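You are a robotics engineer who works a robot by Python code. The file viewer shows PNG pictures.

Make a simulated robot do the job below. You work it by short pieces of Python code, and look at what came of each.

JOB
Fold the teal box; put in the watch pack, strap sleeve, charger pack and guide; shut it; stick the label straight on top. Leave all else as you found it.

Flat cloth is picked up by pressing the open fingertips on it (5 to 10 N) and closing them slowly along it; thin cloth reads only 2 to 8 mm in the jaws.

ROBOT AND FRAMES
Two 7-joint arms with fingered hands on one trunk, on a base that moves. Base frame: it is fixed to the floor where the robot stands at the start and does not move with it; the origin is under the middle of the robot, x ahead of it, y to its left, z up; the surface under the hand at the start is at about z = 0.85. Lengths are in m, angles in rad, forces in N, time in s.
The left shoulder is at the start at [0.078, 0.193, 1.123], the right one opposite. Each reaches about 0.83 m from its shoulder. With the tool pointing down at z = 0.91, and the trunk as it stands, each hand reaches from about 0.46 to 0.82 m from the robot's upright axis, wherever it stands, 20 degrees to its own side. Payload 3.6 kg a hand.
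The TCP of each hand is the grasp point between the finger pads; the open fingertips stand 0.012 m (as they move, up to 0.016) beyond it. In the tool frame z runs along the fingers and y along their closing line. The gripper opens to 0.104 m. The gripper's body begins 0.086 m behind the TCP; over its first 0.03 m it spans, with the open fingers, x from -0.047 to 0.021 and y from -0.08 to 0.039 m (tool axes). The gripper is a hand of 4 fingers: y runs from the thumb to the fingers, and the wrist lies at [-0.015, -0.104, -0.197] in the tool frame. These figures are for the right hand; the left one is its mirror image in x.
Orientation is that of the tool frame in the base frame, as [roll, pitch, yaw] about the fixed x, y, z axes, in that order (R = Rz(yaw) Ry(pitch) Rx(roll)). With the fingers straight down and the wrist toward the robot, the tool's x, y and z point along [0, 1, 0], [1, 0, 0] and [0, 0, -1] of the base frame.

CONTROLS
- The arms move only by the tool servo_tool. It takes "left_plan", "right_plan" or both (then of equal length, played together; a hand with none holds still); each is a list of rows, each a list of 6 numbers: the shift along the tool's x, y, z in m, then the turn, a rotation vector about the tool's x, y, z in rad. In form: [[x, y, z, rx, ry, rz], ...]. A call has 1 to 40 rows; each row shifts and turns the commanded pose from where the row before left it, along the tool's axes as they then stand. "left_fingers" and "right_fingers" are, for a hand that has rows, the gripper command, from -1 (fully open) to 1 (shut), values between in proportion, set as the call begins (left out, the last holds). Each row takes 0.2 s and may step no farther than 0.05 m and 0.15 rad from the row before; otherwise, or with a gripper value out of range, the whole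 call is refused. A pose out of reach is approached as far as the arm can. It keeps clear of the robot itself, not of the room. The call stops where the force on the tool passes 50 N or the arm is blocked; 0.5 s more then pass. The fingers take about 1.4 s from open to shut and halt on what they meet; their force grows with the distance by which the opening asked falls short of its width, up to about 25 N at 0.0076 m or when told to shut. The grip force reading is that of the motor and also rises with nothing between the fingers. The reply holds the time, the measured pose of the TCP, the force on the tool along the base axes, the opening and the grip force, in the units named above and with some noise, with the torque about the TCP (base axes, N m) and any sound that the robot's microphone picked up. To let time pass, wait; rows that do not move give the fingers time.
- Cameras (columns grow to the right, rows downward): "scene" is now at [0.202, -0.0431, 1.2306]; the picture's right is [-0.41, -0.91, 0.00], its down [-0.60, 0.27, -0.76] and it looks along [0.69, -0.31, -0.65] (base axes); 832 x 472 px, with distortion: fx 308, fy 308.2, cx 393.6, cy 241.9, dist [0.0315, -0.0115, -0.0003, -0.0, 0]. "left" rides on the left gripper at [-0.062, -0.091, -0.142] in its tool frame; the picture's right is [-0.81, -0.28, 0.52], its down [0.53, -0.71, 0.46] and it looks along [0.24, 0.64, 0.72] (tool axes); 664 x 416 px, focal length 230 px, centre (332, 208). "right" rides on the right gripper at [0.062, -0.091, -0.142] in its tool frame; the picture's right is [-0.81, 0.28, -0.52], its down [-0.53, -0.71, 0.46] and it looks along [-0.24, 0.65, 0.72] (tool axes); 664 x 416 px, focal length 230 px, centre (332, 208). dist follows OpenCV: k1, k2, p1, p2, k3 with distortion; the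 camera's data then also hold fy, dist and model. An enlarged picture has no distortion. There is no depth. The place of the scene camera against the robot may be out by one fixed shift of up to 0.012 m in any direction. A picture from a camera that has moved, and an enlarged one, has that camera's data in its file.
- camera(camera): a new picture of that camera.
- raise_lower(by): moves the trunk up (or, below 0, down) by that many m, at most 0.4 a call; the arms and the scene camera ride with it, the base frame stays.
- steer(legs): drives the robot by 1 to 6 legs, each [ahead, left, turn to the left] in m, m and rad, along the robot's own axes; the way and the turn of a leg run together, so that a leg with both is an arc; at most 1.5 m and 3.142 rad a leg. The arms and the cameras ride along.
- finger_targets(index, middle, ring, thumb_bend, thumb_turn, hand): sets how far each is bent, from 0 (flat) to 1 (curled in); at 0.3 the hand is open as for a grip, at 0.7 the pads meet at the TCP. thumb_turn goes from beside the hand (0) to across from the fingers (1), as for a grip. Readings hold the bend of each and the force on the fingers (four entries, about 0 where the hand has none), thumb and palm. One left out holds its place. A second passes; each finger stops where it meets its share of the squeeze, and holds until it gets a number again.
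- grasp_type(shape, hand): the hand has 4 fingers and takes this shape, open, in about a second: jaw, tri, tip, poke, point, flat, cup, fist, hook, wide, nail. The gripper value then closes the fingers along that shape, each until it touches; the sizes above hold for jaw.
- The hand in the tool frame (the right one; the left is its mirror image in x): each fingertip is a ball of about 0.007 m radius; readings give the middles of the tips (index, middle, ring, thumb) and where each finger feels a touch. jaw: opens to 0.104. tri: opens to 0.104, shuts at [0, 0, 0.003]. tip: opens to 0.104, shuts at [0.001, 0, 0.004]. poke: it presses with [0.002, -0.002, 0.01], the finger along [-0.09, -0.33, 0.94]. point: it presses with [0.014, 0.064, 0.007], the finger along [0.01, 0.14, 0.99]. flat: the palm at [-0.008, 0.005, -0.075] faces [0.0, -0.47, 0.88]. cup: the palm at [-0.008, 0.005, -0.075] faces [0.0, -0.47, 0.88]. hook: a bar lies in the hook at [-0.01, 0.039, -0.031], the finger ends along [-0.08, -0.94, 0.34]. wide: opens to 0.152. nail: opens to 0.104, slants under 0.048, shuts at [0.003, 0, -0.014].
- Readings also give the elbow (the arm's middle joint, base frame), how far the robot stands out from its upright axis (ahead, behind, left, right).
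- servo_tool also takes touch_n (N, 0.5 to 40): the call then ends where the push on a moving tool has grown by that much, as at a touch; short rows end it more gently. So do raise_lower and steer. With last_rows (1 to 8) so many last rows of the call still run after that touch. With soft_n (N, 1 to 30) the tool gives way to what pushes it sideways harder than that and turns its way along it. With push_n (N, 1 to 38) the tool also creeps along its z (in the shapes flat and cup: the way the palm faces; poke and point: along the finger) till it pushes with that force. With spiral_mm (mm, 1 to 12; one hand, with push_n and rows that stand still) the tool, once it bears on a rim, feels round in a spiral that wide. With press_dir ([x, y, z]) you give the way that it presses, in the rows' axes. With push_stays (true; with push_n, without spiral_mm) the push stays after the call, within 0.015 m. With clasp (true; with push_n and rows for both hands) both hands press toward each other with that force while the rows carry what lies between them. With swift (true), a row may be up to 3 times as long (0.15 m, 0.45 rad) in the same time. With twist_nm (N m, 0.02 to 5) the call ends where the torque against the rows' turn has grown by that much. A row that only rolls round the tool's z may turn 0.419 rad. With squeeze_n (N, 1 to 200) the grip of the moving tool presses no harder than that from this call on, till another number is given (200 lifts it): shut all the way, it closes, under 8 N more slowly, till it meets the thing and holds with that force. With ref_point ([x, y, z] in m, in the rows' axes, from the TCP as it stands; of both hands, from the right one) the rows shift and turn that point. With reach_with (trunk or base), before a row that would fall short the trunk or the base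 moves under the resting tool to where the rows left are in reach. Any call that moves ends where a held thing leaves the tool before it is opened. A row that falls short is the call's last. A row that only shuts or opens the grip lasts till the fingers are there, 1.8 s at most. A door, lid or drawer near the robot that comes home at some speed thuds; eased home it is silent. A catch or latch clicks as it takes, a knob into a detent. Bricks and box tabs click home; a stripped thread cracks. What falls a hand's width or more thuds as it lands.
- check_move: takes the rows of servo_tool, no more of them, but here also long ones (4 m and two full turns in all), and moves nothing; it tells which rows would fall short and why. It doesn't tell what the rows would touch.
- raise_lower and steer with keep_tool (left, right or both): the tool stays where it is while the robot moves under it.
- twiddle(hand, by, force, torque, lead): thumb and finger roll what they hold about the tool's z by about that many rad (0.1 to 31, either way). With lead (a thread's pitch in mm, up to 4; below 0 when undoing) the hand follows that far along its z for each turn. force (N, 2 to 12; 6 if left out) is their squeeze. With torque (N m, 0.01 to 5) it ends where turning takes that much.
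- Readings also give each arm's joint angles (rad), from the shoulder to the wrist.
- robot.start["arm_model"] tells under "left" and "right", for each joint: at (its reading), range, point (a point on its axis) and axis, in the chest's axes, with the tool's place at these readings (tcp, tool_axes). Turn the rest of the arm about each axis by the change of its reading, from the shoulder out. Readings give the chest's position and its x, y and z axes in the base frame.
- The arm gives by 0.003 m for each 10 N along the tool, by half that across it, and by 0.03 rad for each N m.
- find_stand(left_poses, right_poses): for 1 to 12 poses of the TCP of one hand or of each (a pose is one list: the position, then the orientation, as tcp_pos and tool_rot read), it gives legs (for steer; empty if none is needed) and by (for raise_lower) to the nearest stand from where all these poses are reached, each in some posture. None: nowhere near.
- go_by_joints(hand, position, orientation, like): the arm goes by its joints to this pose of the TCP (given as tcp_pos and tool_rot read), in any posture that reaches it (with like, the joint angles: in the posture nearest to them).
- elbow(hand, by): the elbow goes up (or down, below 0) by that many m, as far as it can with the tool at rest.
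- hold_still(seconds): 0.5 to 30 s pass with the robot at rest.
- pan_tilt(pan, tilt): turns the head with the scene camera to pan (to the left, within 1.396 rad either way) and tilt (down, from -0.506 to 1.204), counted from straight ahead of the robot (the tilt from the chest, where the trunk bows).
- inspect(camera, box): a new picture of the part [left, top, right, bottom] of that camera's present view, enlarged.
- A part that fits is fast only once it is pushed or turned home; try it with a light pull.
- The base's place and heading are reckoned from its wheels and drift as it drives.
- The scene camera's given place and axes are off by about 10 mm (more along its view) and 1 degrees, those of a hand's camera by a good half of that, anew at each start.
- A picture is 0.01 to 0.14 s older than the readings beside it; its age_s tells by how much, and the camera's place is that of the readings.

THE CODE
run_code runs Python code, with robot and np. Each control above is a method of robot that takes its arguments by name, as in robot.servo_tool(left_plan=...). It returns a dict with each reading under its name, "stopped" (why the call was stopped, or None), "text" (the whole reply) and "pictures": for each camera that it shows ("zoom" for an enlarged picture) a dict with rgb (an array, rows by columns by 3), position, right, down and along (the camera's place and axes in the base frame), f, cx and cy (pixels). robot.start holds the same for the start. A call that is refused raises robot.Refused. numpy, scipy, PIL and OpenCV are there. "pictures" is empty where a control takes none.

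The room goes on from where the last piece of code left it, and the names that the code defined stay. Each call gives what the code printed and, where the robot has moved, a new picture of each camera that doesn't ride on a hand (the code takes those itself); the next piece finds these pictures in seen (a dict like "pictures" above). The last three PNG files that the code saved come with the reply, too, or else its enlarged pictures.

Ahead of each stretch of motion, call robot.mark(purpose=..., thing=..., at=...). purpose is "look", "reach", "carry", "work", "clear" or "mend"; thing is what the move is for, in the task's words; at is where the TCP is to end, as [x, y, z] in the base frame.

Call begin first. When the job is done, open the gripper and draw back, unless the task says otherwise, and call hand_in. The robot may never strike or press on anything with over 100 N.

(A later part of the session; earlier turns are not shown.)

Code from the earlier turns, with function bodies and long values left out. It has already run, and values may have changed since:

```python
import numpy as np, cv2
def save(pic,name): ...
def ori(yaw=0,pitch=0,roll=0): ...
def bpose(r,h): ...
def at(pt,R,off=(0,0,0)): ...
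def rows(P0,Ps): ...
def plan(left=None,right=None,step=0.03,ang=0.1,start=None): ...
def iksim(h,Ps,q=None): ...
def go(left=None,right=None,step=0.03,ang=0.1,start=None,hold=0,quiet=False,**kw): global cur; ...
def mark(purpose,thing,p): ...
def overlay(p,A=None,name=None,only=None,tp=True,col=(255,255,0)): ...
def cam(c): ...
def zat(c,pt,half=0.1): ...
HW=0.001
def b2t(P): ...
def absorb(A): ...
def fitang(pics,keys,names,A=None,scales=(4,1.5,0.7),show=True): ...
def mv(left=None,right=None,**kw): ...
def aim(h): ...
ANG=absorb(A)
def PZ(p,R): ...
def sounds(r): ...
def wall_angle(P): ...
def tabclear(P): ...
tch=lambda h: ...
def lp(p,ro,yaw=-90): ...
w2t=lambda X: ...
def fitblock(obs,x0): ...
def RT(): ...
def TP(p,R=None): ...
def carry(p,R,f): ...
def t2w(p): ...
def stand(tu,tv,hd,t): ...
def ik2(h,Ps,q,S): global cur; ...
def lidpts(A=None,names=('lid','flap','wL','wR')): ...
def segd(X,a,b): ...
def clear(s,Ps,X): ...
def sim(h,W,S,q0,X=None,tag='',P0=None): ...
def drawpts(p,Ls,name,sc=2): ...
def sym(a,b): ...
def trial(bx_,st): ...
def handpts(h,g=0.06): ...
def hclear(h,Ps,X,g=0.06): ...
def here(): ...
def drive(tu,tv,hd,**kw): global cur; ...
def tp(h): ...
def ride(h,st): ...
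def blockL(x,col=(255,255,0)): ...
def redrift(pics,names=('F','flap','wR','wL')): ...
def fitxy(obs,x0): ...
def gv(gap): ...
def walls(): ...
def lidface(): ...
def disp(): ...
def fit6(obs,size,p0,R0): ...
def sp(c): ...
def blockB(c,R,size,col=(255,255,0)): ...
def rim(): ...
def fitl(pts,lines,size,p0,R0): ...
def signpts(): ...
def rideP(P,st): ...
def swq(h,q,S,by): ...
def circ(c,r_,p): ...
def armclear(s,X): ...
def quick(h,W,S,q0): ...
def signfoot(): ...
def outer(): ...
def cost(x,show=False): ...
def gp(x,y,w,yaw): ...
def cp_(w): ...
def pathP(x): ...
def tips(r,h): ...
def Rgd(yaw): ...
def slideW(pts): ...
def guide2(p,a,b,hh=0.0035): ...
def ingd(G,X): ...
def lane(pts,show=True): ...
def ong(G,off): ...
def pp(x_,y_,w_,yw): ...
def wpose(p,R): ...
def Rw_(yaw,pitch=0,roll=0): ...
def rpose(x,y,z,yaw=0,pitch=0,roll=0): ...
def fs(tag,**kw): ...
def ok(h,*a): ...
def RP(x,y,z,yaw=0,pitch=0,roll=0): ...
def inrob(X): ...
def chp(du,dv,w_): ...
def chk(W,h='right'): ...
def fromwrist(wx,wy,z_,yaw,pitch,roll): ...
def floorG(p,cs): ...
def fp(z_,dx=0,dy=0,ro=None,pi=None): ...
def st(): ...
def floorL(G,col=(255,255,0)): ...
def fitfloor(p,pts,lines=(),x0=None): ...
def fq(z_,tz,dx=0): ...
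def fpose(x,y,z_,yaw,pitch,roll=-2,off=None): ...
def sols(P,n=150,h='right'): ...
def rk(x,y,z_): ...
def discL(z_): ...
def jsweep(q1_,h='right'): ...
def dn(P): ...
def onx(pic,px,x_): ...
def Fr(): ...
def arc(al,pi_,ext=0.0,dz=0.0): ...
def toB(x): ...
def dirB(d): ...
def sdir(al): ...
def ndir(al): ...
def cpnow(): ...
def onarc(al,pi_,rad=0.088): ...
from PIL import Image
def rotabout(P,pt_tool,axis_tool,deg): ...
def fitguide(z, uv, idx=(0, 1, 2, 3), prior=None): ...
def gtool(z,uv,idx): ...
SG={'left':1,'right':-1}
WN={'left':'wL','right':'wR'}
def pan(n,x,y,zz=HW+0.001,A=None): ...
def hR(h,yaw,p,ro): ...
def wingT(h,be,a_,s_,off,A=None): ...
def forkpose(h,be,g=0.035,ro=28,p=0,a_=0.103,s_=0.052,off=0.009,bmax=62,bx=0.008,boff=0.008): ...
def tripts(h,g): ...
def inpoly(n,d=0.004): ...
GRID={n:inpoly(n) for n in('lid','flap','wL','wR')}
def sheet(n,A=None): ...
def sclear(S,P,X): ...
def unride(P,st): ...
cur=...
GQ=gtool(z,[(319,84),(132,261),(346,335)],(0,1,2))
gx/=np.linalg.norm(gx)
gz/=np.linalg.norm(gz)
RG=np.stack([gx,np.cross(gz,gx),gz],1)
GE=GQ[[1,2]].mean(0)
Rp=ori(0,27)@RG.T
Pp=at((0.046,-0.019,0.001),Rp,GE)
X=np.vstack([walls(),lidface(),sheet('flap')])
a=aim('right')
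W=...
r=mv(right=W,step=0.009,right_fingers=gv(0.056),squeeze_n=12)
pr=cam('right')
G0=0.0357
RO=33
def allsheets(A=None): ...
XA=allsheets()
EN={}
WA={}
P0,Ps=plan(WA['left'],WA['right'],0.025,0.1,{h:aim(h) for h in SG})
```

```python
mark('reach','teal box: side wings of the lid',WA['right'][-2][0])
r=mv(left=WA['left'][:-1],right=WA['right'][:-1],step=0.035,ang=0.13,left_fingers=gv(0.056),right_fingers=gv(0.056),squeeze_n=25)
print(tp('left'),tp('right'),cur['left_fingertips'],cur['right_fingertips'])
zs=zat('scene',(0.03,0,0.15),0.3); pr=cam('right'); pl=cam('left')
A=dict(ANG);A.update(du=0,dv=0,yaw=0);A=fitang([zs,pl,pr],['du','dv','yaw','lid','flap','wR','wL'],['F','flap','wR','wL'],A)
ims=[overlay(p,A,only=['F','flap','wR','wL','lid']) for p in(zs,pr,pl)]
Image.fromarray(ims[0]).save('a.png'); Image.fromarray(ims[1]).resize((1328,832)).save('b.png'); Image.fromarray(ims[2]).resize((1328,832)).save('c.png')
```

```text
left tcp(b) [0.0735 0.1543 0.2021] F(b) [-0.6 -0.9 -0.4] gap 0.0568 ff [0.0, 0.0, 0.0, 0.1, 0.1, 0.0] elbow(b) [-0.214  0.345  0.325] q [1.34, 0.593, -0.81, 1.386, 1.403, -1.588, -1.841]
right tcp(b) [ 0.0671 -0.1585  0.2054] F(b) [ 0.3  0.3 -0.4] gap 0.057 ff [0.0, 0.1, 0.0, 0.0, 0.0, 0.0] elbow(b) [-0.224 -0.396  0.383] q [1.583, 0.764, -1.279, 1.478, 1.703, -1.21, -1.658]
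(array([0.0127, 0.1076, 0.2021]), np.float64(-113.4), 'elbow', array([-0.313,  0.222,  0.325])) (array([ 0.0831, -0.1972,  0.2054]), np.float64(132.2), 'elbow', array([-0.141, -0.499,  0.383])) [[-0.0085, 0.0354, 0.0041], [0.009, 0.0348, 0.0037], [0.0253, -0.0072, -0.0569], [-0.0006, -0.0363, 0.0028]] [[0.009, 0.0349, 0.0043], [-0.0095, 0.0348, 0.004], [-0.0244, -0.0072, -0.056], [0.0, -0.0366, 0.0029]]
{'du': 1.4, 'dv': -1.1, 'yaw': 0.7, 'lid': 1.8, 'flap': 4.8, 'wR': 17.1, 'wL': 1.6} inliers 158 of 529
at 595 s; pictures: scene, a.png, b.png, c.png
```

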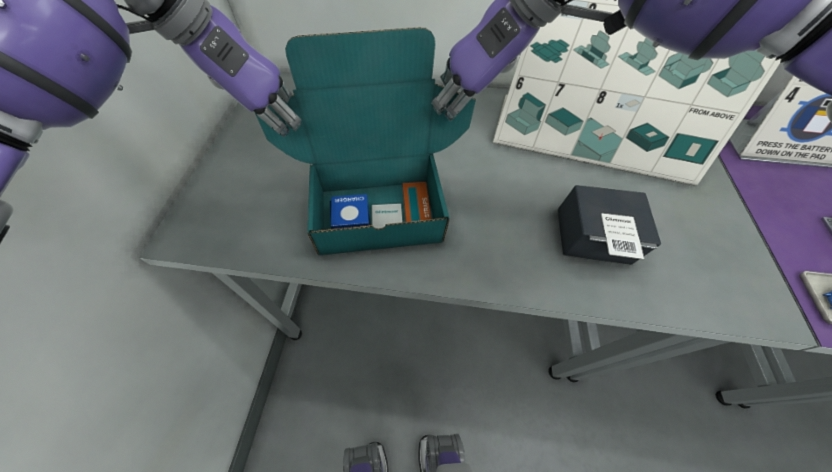

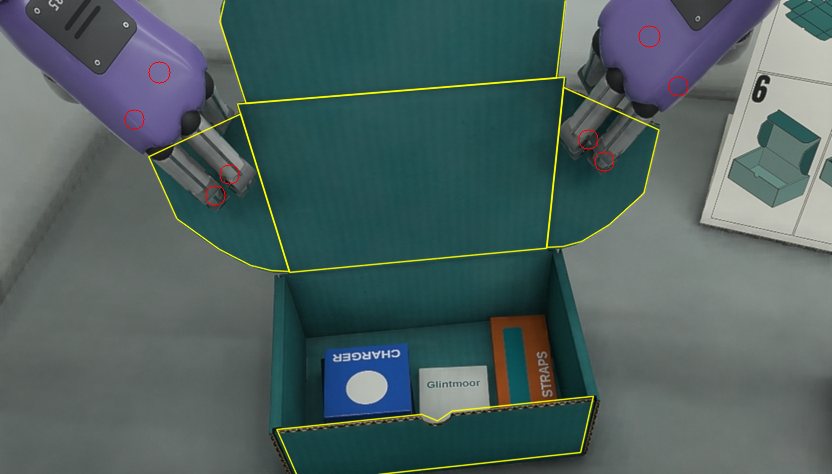

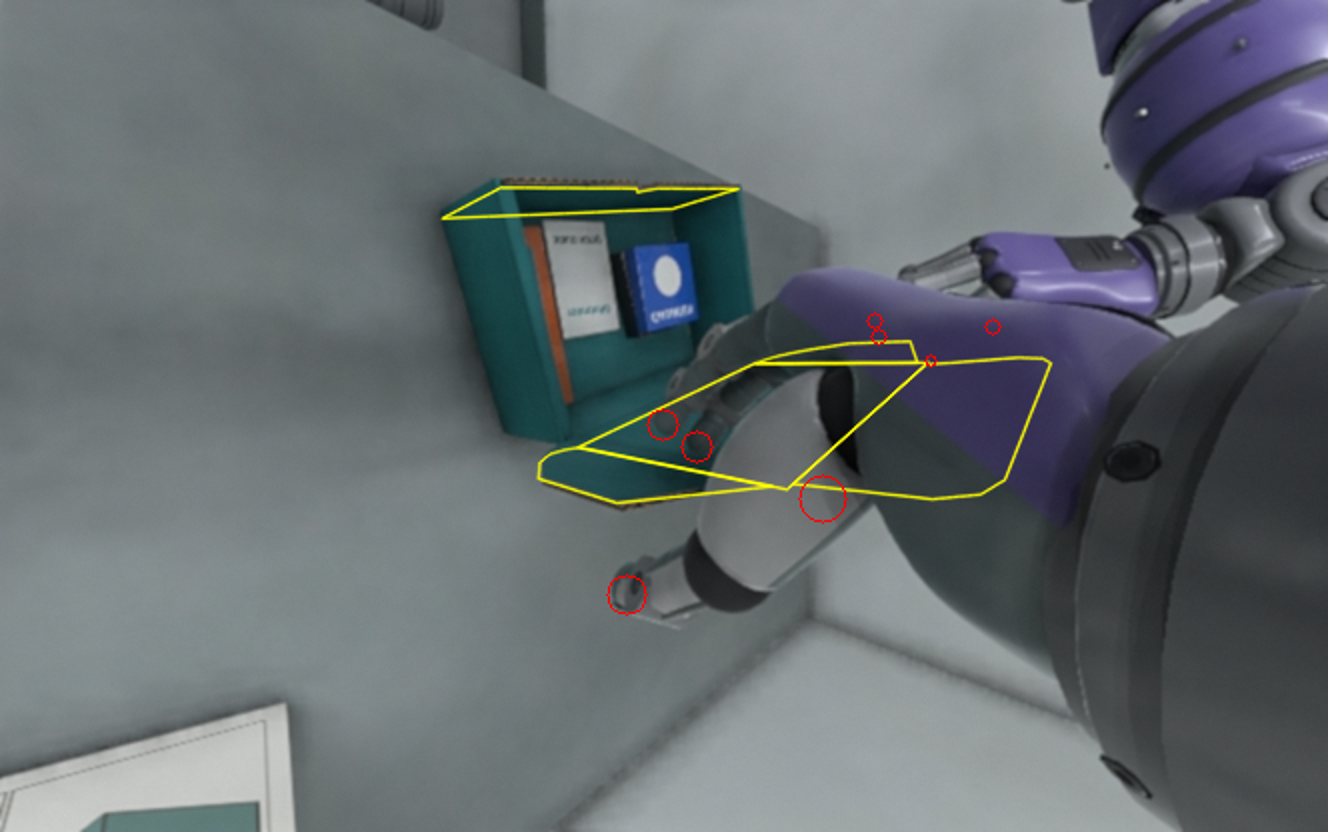

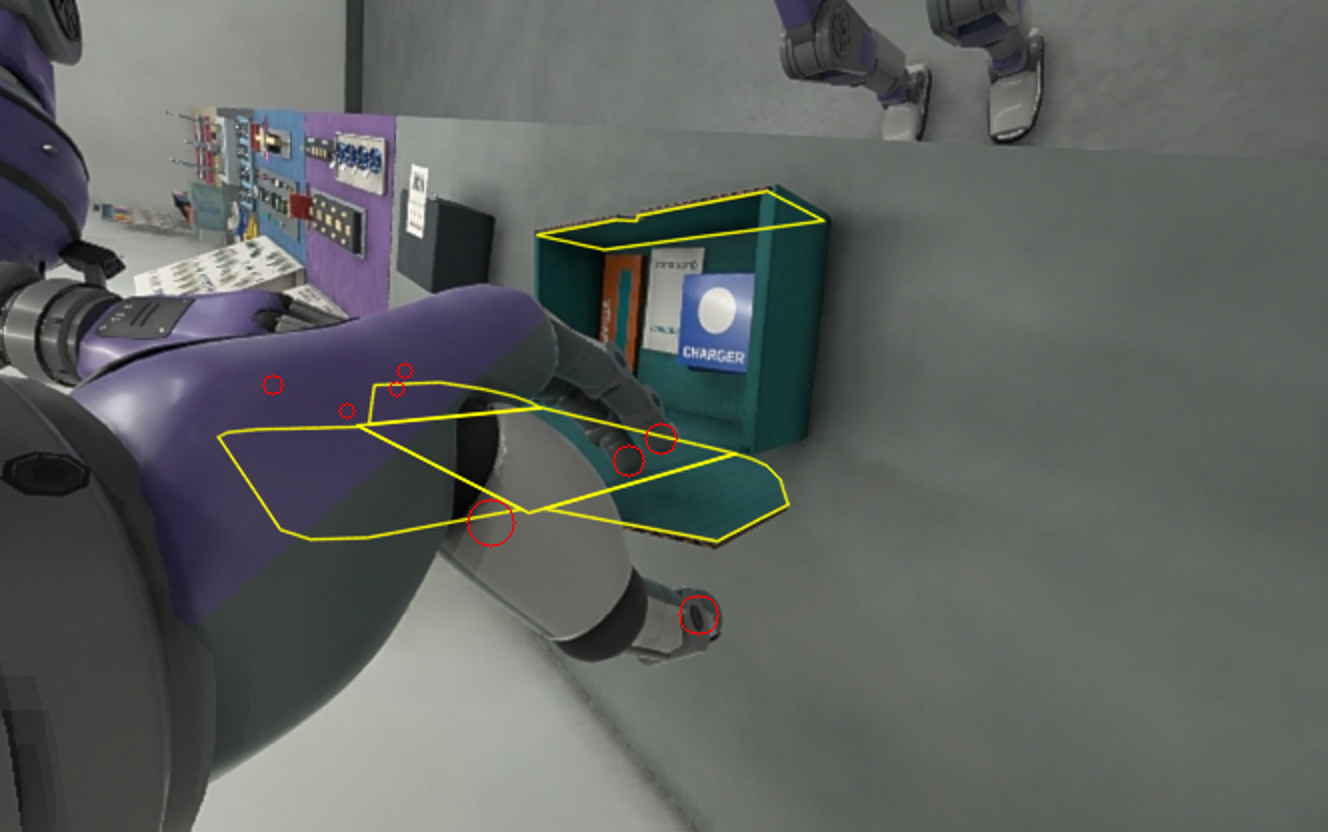

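```python
def FK(h,b,**k): return forkpose(h,b,g=G0,ro=RO,a_=0.106,**k)[0]
WF={h:[((EN[h][0]+FK(h,ANG[WN[h]],off=0.015,boff=0.012)[0])/2+[0,SG[h]*0.004,0.006],EN[h][1]),FK(h,ANG[WN[h]],off=0.014,boff=0.011),FK(h,20,off=0.012),FK(h,30,off=0.012),FK(h,40,off=0.012)] for h in SG}
mark('work','teal box: side wings of the lid',WF['right'][-1][0])
r=mv(left=WF['left'],right=WF['right'],step=0.012,ang=0.07,touch_n=8); print(tch('left'),tch('right'))
def look(keys=('du','dv','yaw','lid','wR','wL'),names=('F','flap','wR','wL'),init=None,c=(0.03,0,0.17)):
    global zs,pr,pl
    zs=zat('scene',c,0.33); pr=cam('right'); pl=cam('left')
    A=dict(ANG);A.update(du=0,dv=0,yaw=0); A.update(init or {}); A=fitang([zs,pl,pr],list(keys),list(names),A)
    ims=[overlay(p,A,only=['F','flap','wR','wL','lid']) for p in(zs,pr,pl)]
    Image.fromarray(ims[0]).save('a.png'); Image.fromarray(np.hstack([ims[2],ims[1]])).save('b.png'); return A
A=look(init=dict(wR=42,wL=42))
```

```text
left tcp(b) [0.0592 0.1181 0.1919] F(b) [0.1 1.3 2.3] gap 0.057 ff [0.0, 1.4, 0.0, 0.0, 1.9, 0.1] elbow(b) [-0.28   0.371  0.257] q [0.974, 0.682, -0.604, 1.773, 1.168, -1.087, -0.974]
right tcp(b) [ 0.0603 -0.119   0.1924] F(b) [-0.2 -1.5  0.6] gap 0.0551 ff [0.0, 2.7, 0.0, 0.1, 1.7, 0.0] elbow(b) [-0.26  -0.42   0.351] q [1.403, 0.883, -1.25, 1.775, 1.347, -0.714, -0.798]
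[None, [0.0127, 0.0353, 0.0126], None, [-0.0066, -0.0384, -0.0181]] [None, [-0.0131, 0.0335, 0.0116], None, [0.0068, -0.0379, -0.0164]]
{'du': 1.6, 'dv': 1.1, 'yaw': 0.1, 'lid': -0.7, 'wR': 45.2, 'wL': 46.6} inliers 150 of 528
at 601 s; pictures: scene, a.png, b.png
```

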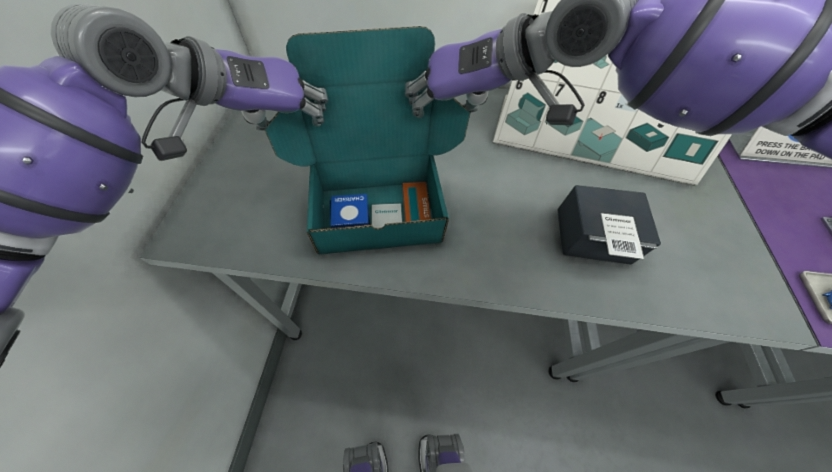

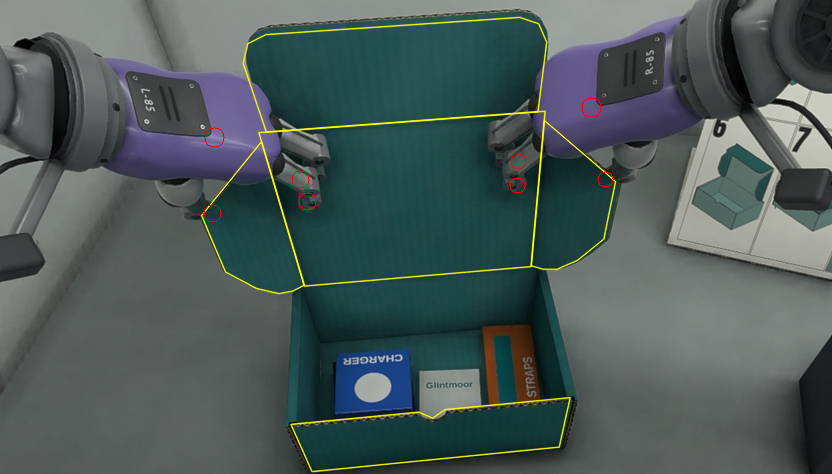

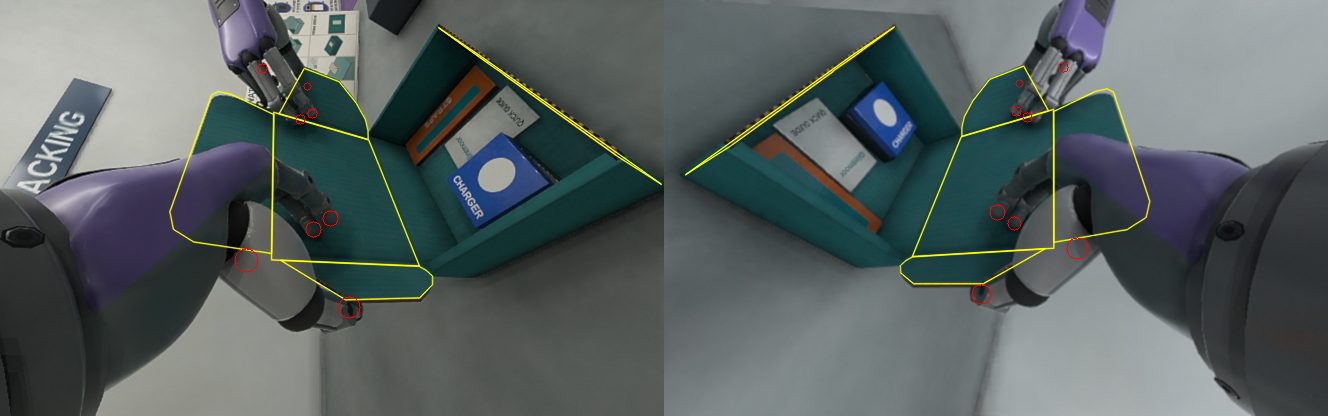

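```python
WF={h:[FK(h,b,off=o,boff=0.009,s_=0.05) for b,o in((52,0.011),(62,0.010),(75,0.009),(88,0.009),(100,0.009))] for h in SG}
print([round(min((SG[h]*(P[0]+tripts(h,G0)[:,:3]@P[1].T)[:,1]-tripts(h,G0)[:,3]).min() for P in WF[h]),3) for h in SG])
mark('work','teal box: side wings of the lid',WF['right'][-1][0])
r=mv(left=WF['left'],right=WF['right'],step=0.008,ang=0.07,touch_n=8); print(tch('left'),tch('right'))
A=look(init=dict(wR=100,wL=100))
```

```text
[np.float64(0.011), np.float64(0.011)]
left tcp(b) [0.0414 0.0735 0.1964] F(b) [0.4 1.  0.5] gap 0.0573 ff [0.0, 0.1, 0.0, 0.0, 2.1, 0.1] elbow(b) [-0.29   0.346  0.226] q [0.864, 0.595, -0.59, 1.958, 0.815, -1.056, -0.534]
right tcp(b) [ 0.0421 -0.0741  0.1976] F(b) [ 0.4 -2.2 -0.3] gap 0.0579 ff [0.1, 0.0, 0.1, 0.0, 2.1, 0.0] elbow(b) [-0.259 -0.411  0.322] q [1.283, 0.82, -1.178, 1.96, 0.808, -0.761, -0.124]
[None, None, None, [-0.0023, -0.0305, 0.0042]] [None, None, None, [0.0011, -0.0332, 0.0026]]
{'du': -4.8, 'dv': 0.1, 'yaw': -0.5, 'lid': -1.7, 'wR': 98.5, 'wL': 100.7} inliers 195 of 528
at 603 s; pictures: scene, a.png, b.png
```

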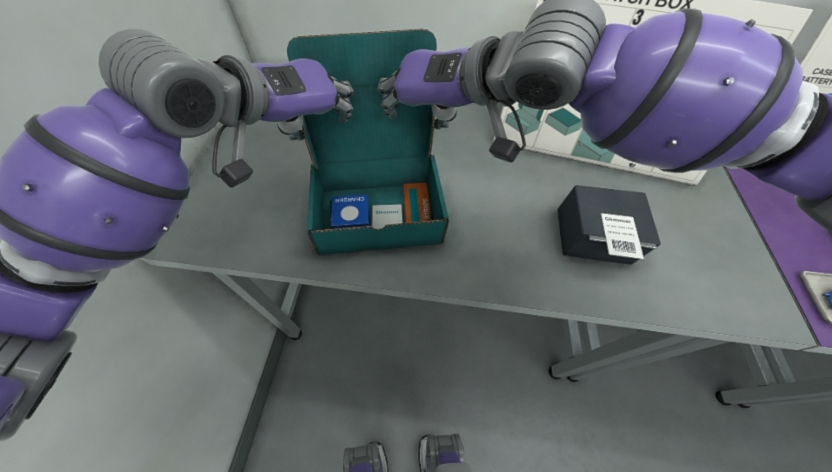

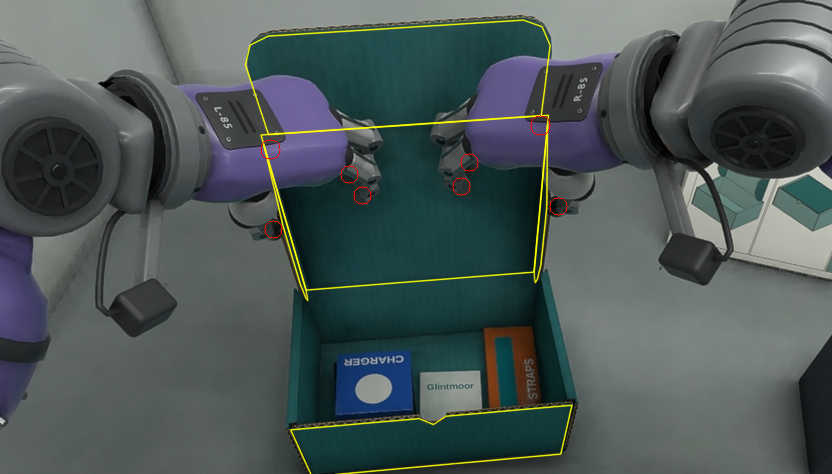

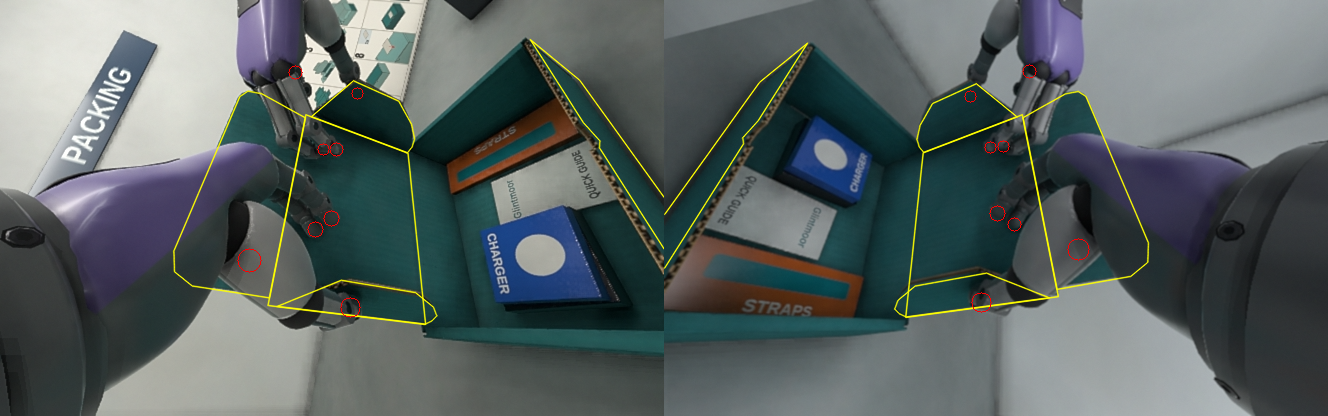

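```python
A=absorb(A); ANG.update(A); ANG.update(wR=53,wL=53); print(ANG)
WO={}
for h in SG:
    a=aim(h); s_=SG[h]
    WO[h]=[(a[0]+[0.002,s_*0.018,0.003],a[1]),(a[0]+[0.004,s_*0.04,0.016],a[1]),(a[0]+[-0.002,s_*0.052,0.05],a[1])]
WO['left']+=[(np.array([0.035,0.165,0.27]),hR('left',-50,0,12))]
WO['right']+=[(np.array([-0.02,-0.075,0.29]),hR('right',-25,28,12))]
XA=allsheets(); P0,Ps=plan(WO['left'],WO['right'],0.02,0.1,{h:aim(h) for h in SG})
for h in SG:
    print(h,[sclear(tripts(h,G0),P,XA) for P in Ps[h]][3:])
    s=iksim(h,Ps[h]); el=np.array([b2t(x[1][3]) for x in s]); print(len(s),max(x[2] for x in s),np.round(s[-1][0],2),'elbow tv',el[:,1].min(),el[:,1].max(),'armclear',armclear(s,XA).min())
```

```text
{'F': 90.5, 'eFR': 90, 'eFL': 90, 'B': 88.11835638992756, 'lid': -1.652933517523506, 'wR': 53, 'flap': 10.904542586415596, 'wL': 53, 'eBL': 90, 'eBR': 96, 'oR': 90, 'tR': 90, 'iR': 90, 'oL': 90, 'tL': 90, 'iL': 90}
left [(np.float64(-0.0055), 16), (np.float64(0.0051), 16), (np.float64(0.0103), 8), (np.float64(0.0109), 8), (np.float64(0.0103), 8), (np.float64(0.0115), 9), (np.float64(0.0131), 9), (np.float64(0.0176), 9), (np.float64(0.0238), 9), (np.float64(0.0286), 2)]
13 0.0002361075588173854 [ 1.08  0.72 -0.45  1.85  1.15 -1.42 -0.26] elbow tv 0.21151870509529178 0.24585449159627573 armclear 0.15154236136891813
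right [(np.float64(0.0093), 8), (np.float64(0.0099), 8), (np.float64(0.0152), 8), (np.float64(0.0206), 8), (np.float64(0.0262), 8), (np.float64(0.032), 8), (np.float64(0.038), 8), (np.float64(0.0446), 8), (np.float64(0.0522), 8), (np.float64(0.0604), 8)]
13 1.6436468372392367e-05 [ 0.96  0.85 -0.85  2.44  0.18 -1.11  0.87] elbow tv -0.5653137381852668 -0.5313170943878431 armclear 0.1520244498443853
at 604 s; pictures: scene
```

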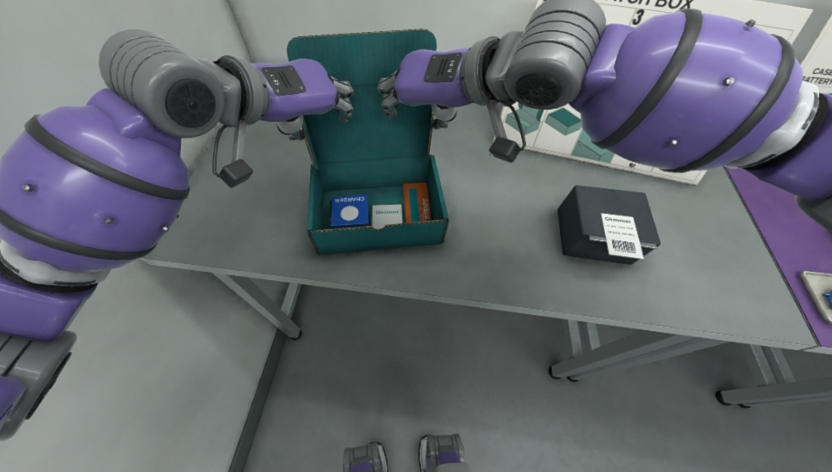

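```python
PM=np.array([-0.008,0.005,-0.075])
def flapE(be,v=-0.005,A=None,r=0.072):
    A=dict(ANG if A is None else A); A['flap']=be; return pan('flap',0.304+r,v,HW,A)
FPS=[(8,38),(25,47),(45,52),(70,57),(90,61),(106,65)]
WP=[at(flapE(b),ori(0,p),PM) for b,p in FPS]
pre=(WP[0][0]+[-0.03,-0.01,0.05],ori(5,38))
s=sim('right',[pre]+WP,cur,iksim('right',Ps['right'])[-1][0],P0=WO['right'][-1])
SJ=handpts('right',0.059)
for (b,p),P in zip(FPS,WP):
    A_={**ANG,'flap':b}; Sx=SJ[:32]
    print(b,p,np.round(P[0],3),'lid',sclear(Sx,P,sheet('lid')),'flap',sclear(Sx,P,sheet('flap',A_)),'walls',sclear(SJ,P,walls()),'thumb',np.round(P[0]+P[1]@[0,-0.06,0.002],3))
print(armclear(s,allsheets()).min())
```

```text
err 0.0 elbow tv [-0.507 -0.356] minw 0.183 wrist tv max -0.091 q4 [1.61 2.36] q6 [-1.36 -1.13] clear [0.27  0.16  0.004] 
   qend [ 0.83  0.29 -1.19  1.61 -1.15 -1.13  1.65] elbow [-0.233 -0.384  0.183]
8 38 [0.125 0.003 0.238] lid (np.float64(-0.0039), 24) flap (np.float64(0.0127), 25) walls (np.float64(0.11), 24) thumb [0.079 0.003 0.199]
25 47 [0.113 0.003 0.24 ] lid (np.float64(0.0008), 24) flap (np.float64(0.0168), 7) walls (np.float64(0.1059), 24) thumb [0.074 0.003 0.195]
45 52 [0.097 0.003 0.232] lid (np.float64(0.0127), 24) flap (np.float64(0.0169), 7) walls (np.float64(0.095), 24) thumb [0.061 0.003 0.184]
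70 57 [0.082 0.003 0.212] lid (np.float64(0.0212), 24) flap (np.float64(0.0171), 7) walls (np.float64(0.0743), 24) thumb [0.051 0.003 0.16 ]
90 61 [0.08  0.003 0.192] lid (np.float64(0.0164), 9) flap (np.float64(0.017), 1) walls (np.float64(0.0531), 24) thumb [0.052 0.003 0.138]
106 65 [0.084 0.003 0.176] lid (np.float64(0.0055), 9) flap (np.float64(0.0052), 1) walls (np.float64(0.0342), 24) thumb [0.06  0.003 0.121]
0.06419860969570834
at 604 s; pictures: none, as the robot has not moved
```

```python
WO['right'][-1]=(np.array([0.005,-0.06,0.285]),hR('right',-18,30,8))
mark('clear','teal box: side wings of the lid',WO['right'][-1][0])
r=mv(left=WO['left'],right=WO['right'],step=0.022,ang=0.11)
if not r['stopped']:
    mark('reach','teal box: front flap of the lid',WO['right'][-1][0])
    cur=robot.grasp_type(shape='jaw',hand='right'); print(cur['right_fingertips'])
A=look(keys=('du','dv','yaw','lid','wR','wL','flap'))
```

```text
left tcp(b) [0.0343 0.1653 0.2708] F(b) [-0.3 -0.7  0.5] gap 0.0561 ff [0.0, 0.0, 0.0, 0.1, 0.0, 0.0] elbow(b) [-0.265  0.382  0.292] q [1.091, 0.721, -0.459, 1.847, 1.154, -1.419, -0.26]
right tcp(b) [ 0.005  -0.0623  0.2853] F(b) [-0.3  0.2  0.4] gap 0.0548 ff [0.1, 0.0, 0.0, 0.0, 0.0, 0.1] elbow(b) [-0.273 -0.382  0.256] q [0.979, 0.693, -0.862, 2.349, 0.093, -1.246, 0.902]
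[[0.0051, 0.0595, 0.0022], [-0.0112, 0.0596, 0.0043], [-0.027, 0.0528, 0.0019], [-0.0005, -0.0585, 0.0019]]
{'du': -0.4, 'dv': -1.0, 'yaw': 0.1, 'lid': -1.8, 'wR': 53.7, 'wL': 50.1, 'flap': 5.7} inliers 197 of 529
at 608 s; pictures: scene, a.png, b.png
```

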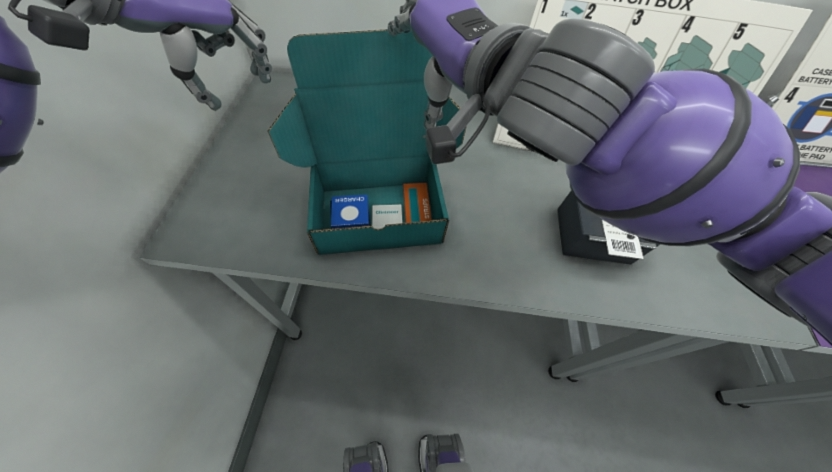

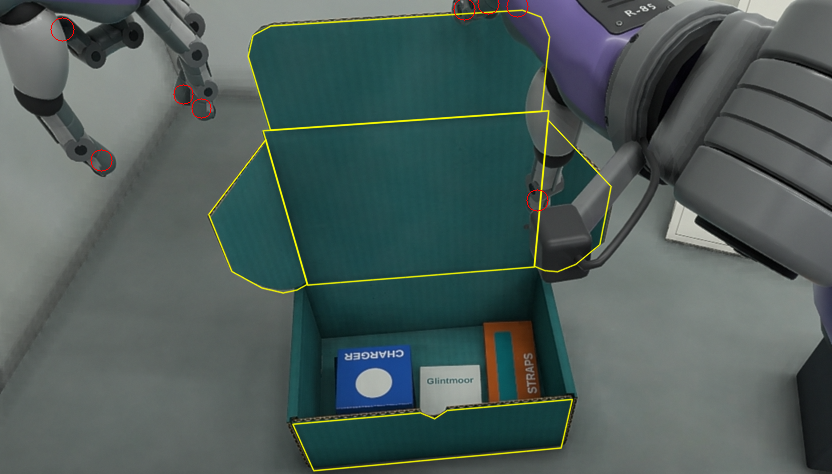

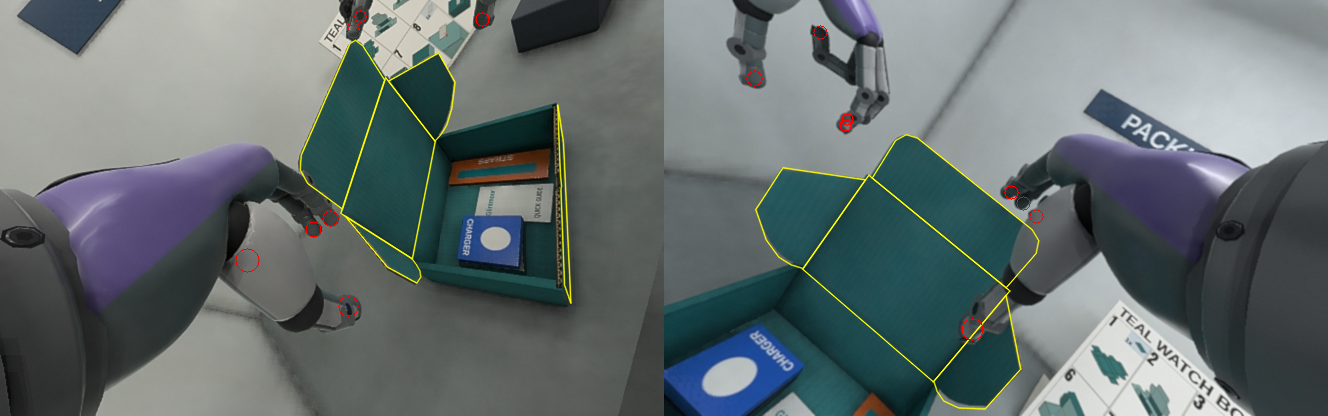

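```python
A=absorb(A); ANG.update(A); XA=allsheets()
P1=at(flapE(ANG['flap']),ori(0,30),PM)
W=[(P1[0]+[-0.055,-0.025,0.062],ori(6,32)),(P1[0]+[-0.012,-0.005,0.052],ori(0,30)),(P1[0]+[0,0,0.02],P1[1])]
P0,Ps=plan(None,W,0.015,0.1); print([sclear(SJ,P,XA) for P in Ps['right']]); print(chk(W+[P1]))
mark('reach','teal box: front flap of the lid',P1[0])
r=go(right=W,step=0.03,right_fingers=-1,quiet=True); print(r['stopped'])
if not r['stopped']:
    r=mv(right=[(P1[0]+[0,0,-0.008],P1[1])],step=0.004,touch_n=3); print(tch('right'),cur['right_wrist_torque'])
    p,R=bpose(cur,'right'); print('edge in tool',np.round((flapE(ANG['flap'])-p)@R,4))
A=look(keys=('du','dv','yaw','lid','wR','wL','flap'),c=(0.03,0,0.2))
```

```text
[(np.float64(0.0159), 16), (np.float64(0.0126), 16), (np.float64(0.013), 0), (np.float64(0.0192), 0), (np.float64(0.0289), 0), (np.float64(0.0369), 0), (np.float64(0.0403), 24), (np.float64(0.0299), 24), (np.float64(0.0196), 24), (np.float64(0.0159), 24), (np.float64(0.0123), 24), (np.float64(0.0044), 32)]
every row is in reach
None
STOPPED: stopped in row 7 (right hand): the force on the tool changed by as much as was asked; the commanded pose now lies on the row's line, as far along as the tool got
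right tcp(b) [0.1193 0.0027 0.2286] F(b) [-0.1  0.5  2. ] gap 0.0982 ff [0.1, 0.0, 0.1, 0.1, 0.0, 1.2] elbow(b) [-0.202 -0.25   0.251] q [1.145, 0.234, -0.981, 1.7, -0.101, -1.368, 1.021]
None [0.0, 0.07, 0.02]
edge in tool [-0.0079  0.0066 -0.0785]
{'du': -0.2, 'dv': 0.4, 'yaw': -0.1, 'lid': -1.0, 'wR': 45.3, 'wL': 50.9, 'flap': 4.2} inliers 162 of 529
at 612 s; pictures: scene, a.png, b.png
```

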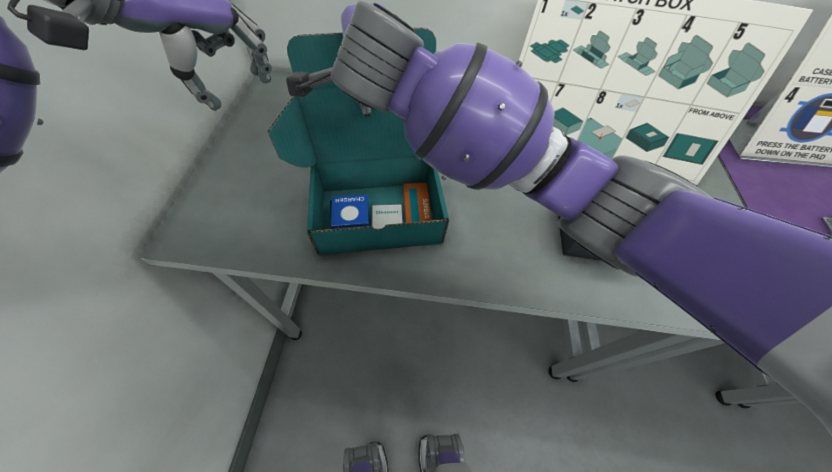

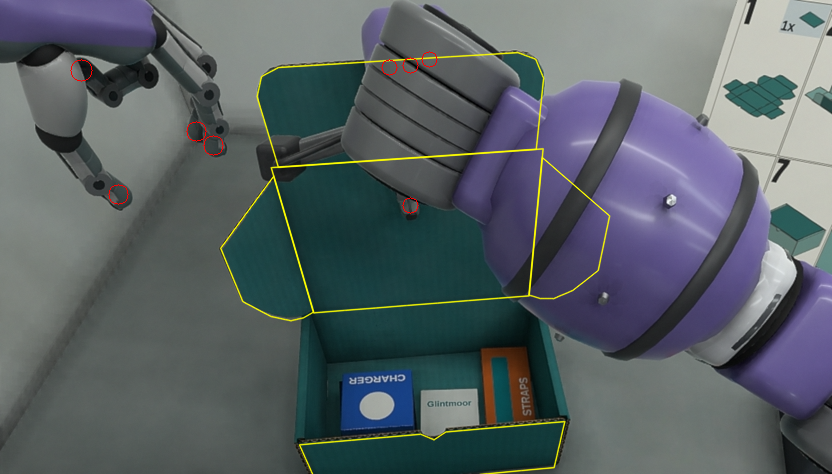

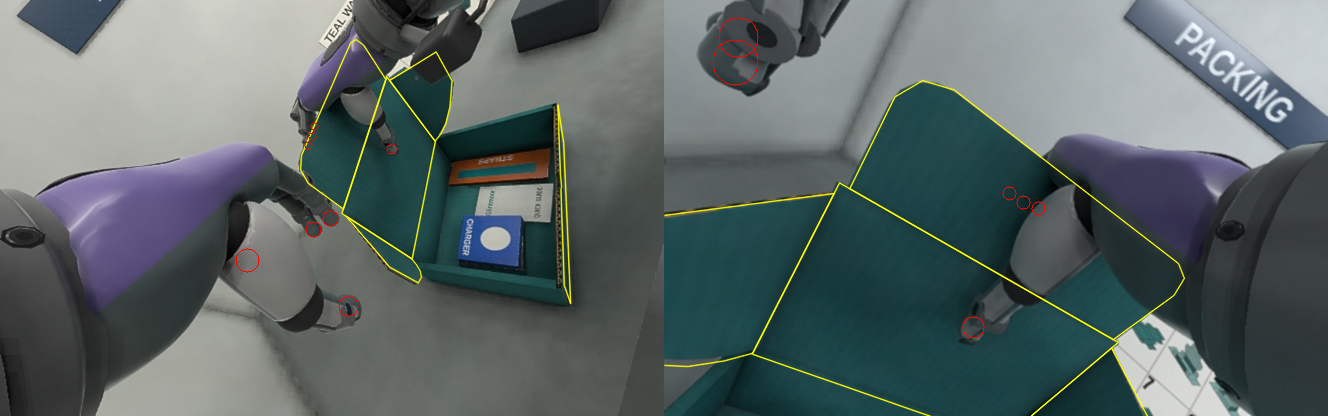

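```python
PM=np.array([-0.008,0.0066,-0.080])
W=[at(flapE(b),ori(0,p),PM) for b,p in((6.5,33.5),(12,37.5),(20,43),(30,49))]
print([np.round(P[0]+P[1]@[0,-0.0585,0.002],4) for P in W], pan('lid',0.275,0))
mark('work','teal box: front flap of the lid',W[-1][0])
r=mv(right=W,step=0.005,ang=0.05,touch_n=18); print(tch('right'),cur['right_wrist_torque'])
A=look(keys=('du','dv','yaw','lid','flap'),c=(0.03,0,0.2),init=dict(flap=28))
p,R=bpose(cur,'right'); print('edge in tool',np.round((flapE(A['flap'],A=A)-p)@R,4))
```

```text
[array([0.0761, 0.003 , 0.1958]), array([0.0765, 0.003 , 0.1947]), array([0.0767, 0.003 , 0.1929]), array([0.0759, 0.003 , 0.1898])] [0.0858 0.     0.1993]
right tcp(b) [0.1093 0.0013 0.238 ] F(b) [-2.7 -0.1  8.5] gap 0.1008 ff [0.1, 0.0, 0.1, 0.0, 4.5, 8.1] elbow(b) [-0.234 -0.265  0.221] q [1.018, 0.288, -1.059, 1.778, -0.531, -1.218, 1.211]
[None, None, None, [0.0002, -0.0565, 0.0048]] [-0.1, 0.79, 0.02]
{'du': -0.1, 'dv': 0.1, 'yaw': -0.2, 'lid': 2.1, 'flap': 18.3} inliers 201 of 527
edge in tool [-0.0062  0.0083 -0.0793]
at 615 s; pictures: scene, a.png, b.png
```

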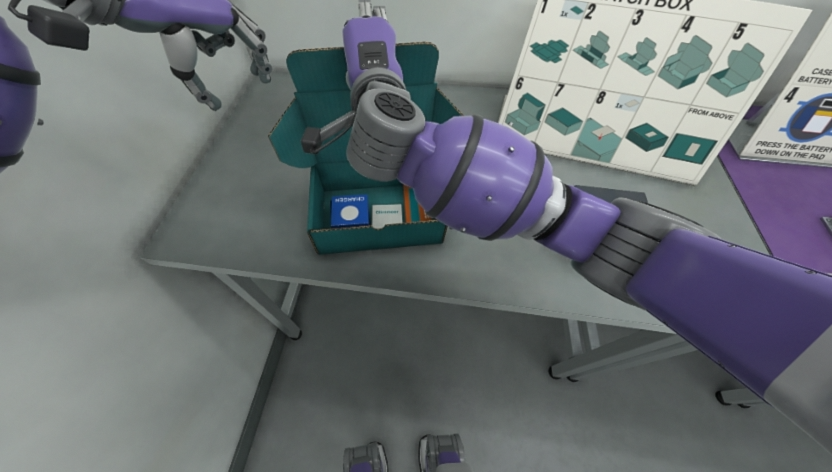

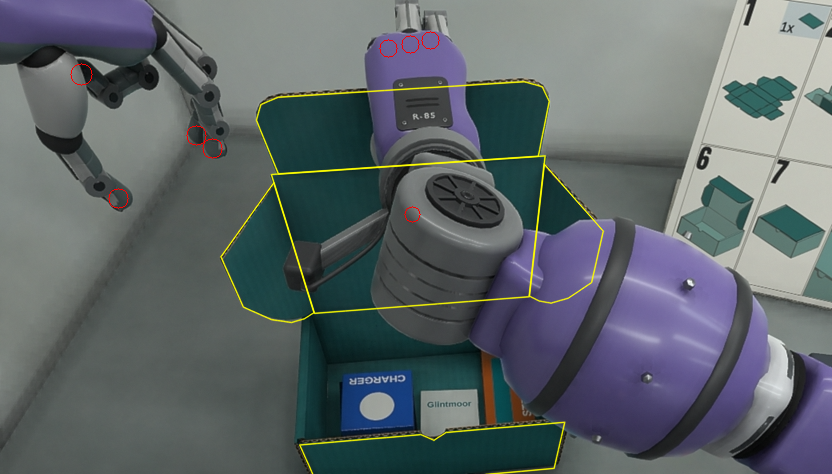

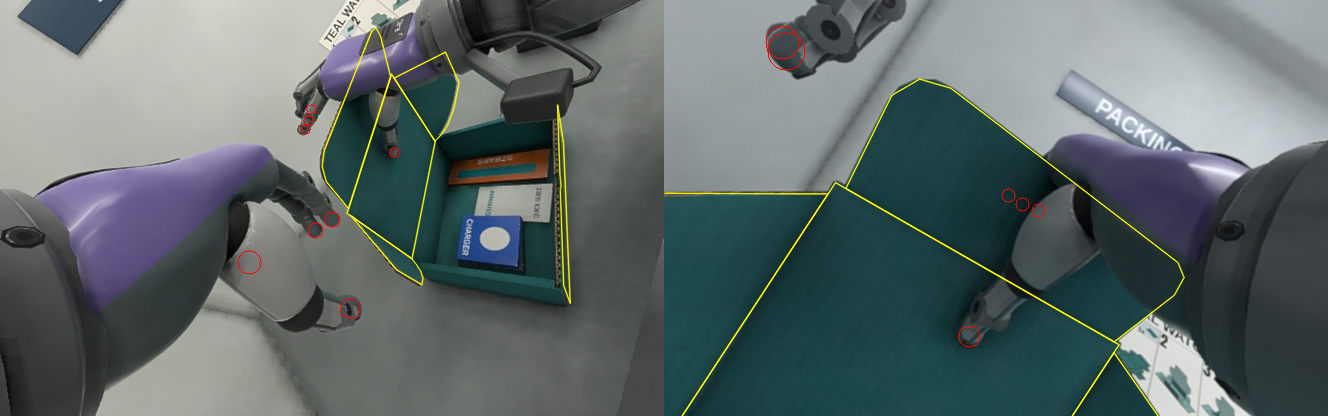

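```python
PM=np.array([-0.008,0.008,-0.0795])
W=[at(flapE(b),ori(0,p),PM) for b,p in((42,53),(55,55.5),(70,58),(82,60.5),(92,63))]
mark('work','teal box: front flap of the lid',W[-1][0])
r=mv(right=W,step=0.008,ang=0.06,touch_n=15); print(tch('right'),cur['right_wrist_torque'])
A=look(keys=('du','dv','yaw','lid','flap'),c=(0.03,0,0.2),init=dict(flap=88))
p,R=bpose(cur,'right'); print('edge in tool',np.round((flapE(A['flap'],A=A)-p)@R,4))
```

```text
right tcp(b) [0.0837 0.0032 0.1871] F(b) [-0.1 -1.1  2.9] gap 0.1016 ff [0.0, 0.0, 0.1, 0.1, 0.0, 3.2] elbow(b) [-0.272 -0.27   0.193] q [0.86, 0.309, -1.196, 1.662, -1.079, -1.15, 1.607]
None [0.05, 0.12, 0.06]
{'du': 0.6, 'dv': -0.8, 'yaw': 0.4, 'lid': -2.5, 'flap': 93.4} inliers 119 of 527
edge in tool [-0.0083  0.0096 -0.0765]
at 618 s; pictures: scene, a.png, b.png
```

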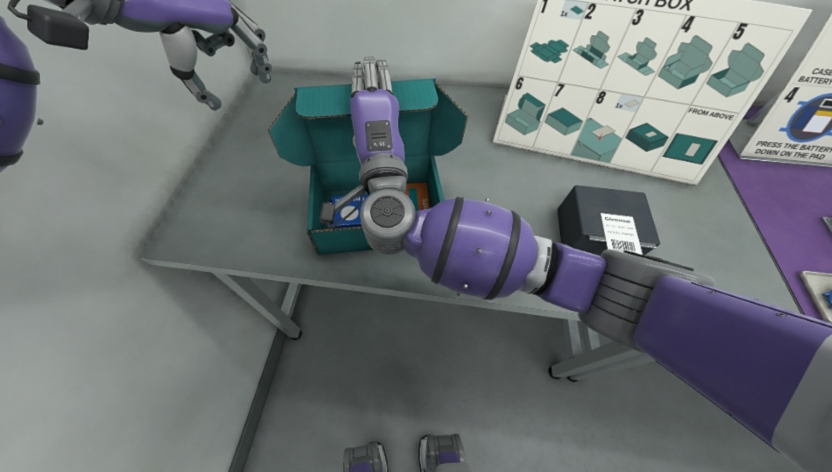

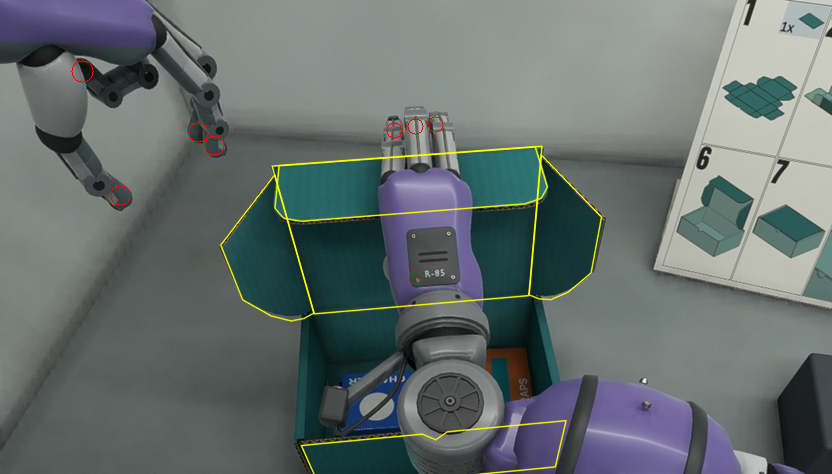

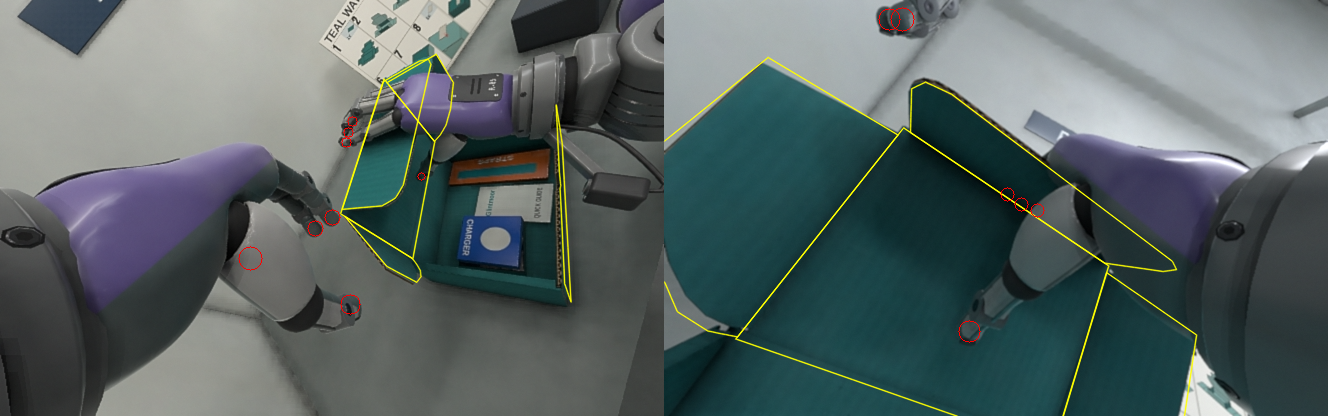

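```python
W=[at(flapE(b),ori(0,p),PM) for b,p in((102,65.5),(112,67.5))]
print([np.round(P[0]+P[1]@[0,-0.0585,0.002],4) for P in W],[sclear(SJ,P,walls()) for P in W])
mark('work','teal box: front flap of the lid',W[-1][0])
r=mv(right=W,step=0.004,ang=0.06,touch_n=4); print(tch('right'),cur['right_wrist_torque'])
A=look(keys=('du','dv','yaw','lid','flap','wL','wR'),c=(0.03,0,0.2),init=dict(flap=110))
p,R=bpose(cur,'right'); print('edge in tool',np.round((flapE(A['flap'],A=A)-p)@R,4))
```

```text
[array([0.064 , 0.003 , 0.1234]), array([0.0702, 0.003 , 0.1129])] [(np.float64(0.0343), 24), (np.float64(0.0228), 24)]
STOPPED: stopped in row 5 (right hand): the force on the tool changed by as much as was asked; the commanded pose now lies on the row's line, as far along as the tool got
right tcp(b) [0.0854 0.0033 0.1805] F(b) [ 0.2 -0.8  4.8] gap 0.0974 ff [1.7, 0.0, 0.0, 0.1, 0.1, 2.3] elbow(b) [-0.275 -0.265  0.185] q [0.852, 0.298, -1.206, 1.611, -1.15, -1.147, 1.665]
[[0.0072, 0.0449, -0.0194], None, None, None] [0.0, 0.11, 0.01]
{'du': 6.2, 'dv': -0.8, 'yaw': 0.3, 'lid': -0.0, 'flap': 98.6, 'wL': 48.9, 'wR': 50.8} inliers 145 of 529
edge in tool [-0.0089  0.0089 -0.077 ]
at 619 s; pictures: scene, a.png, b.png
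```

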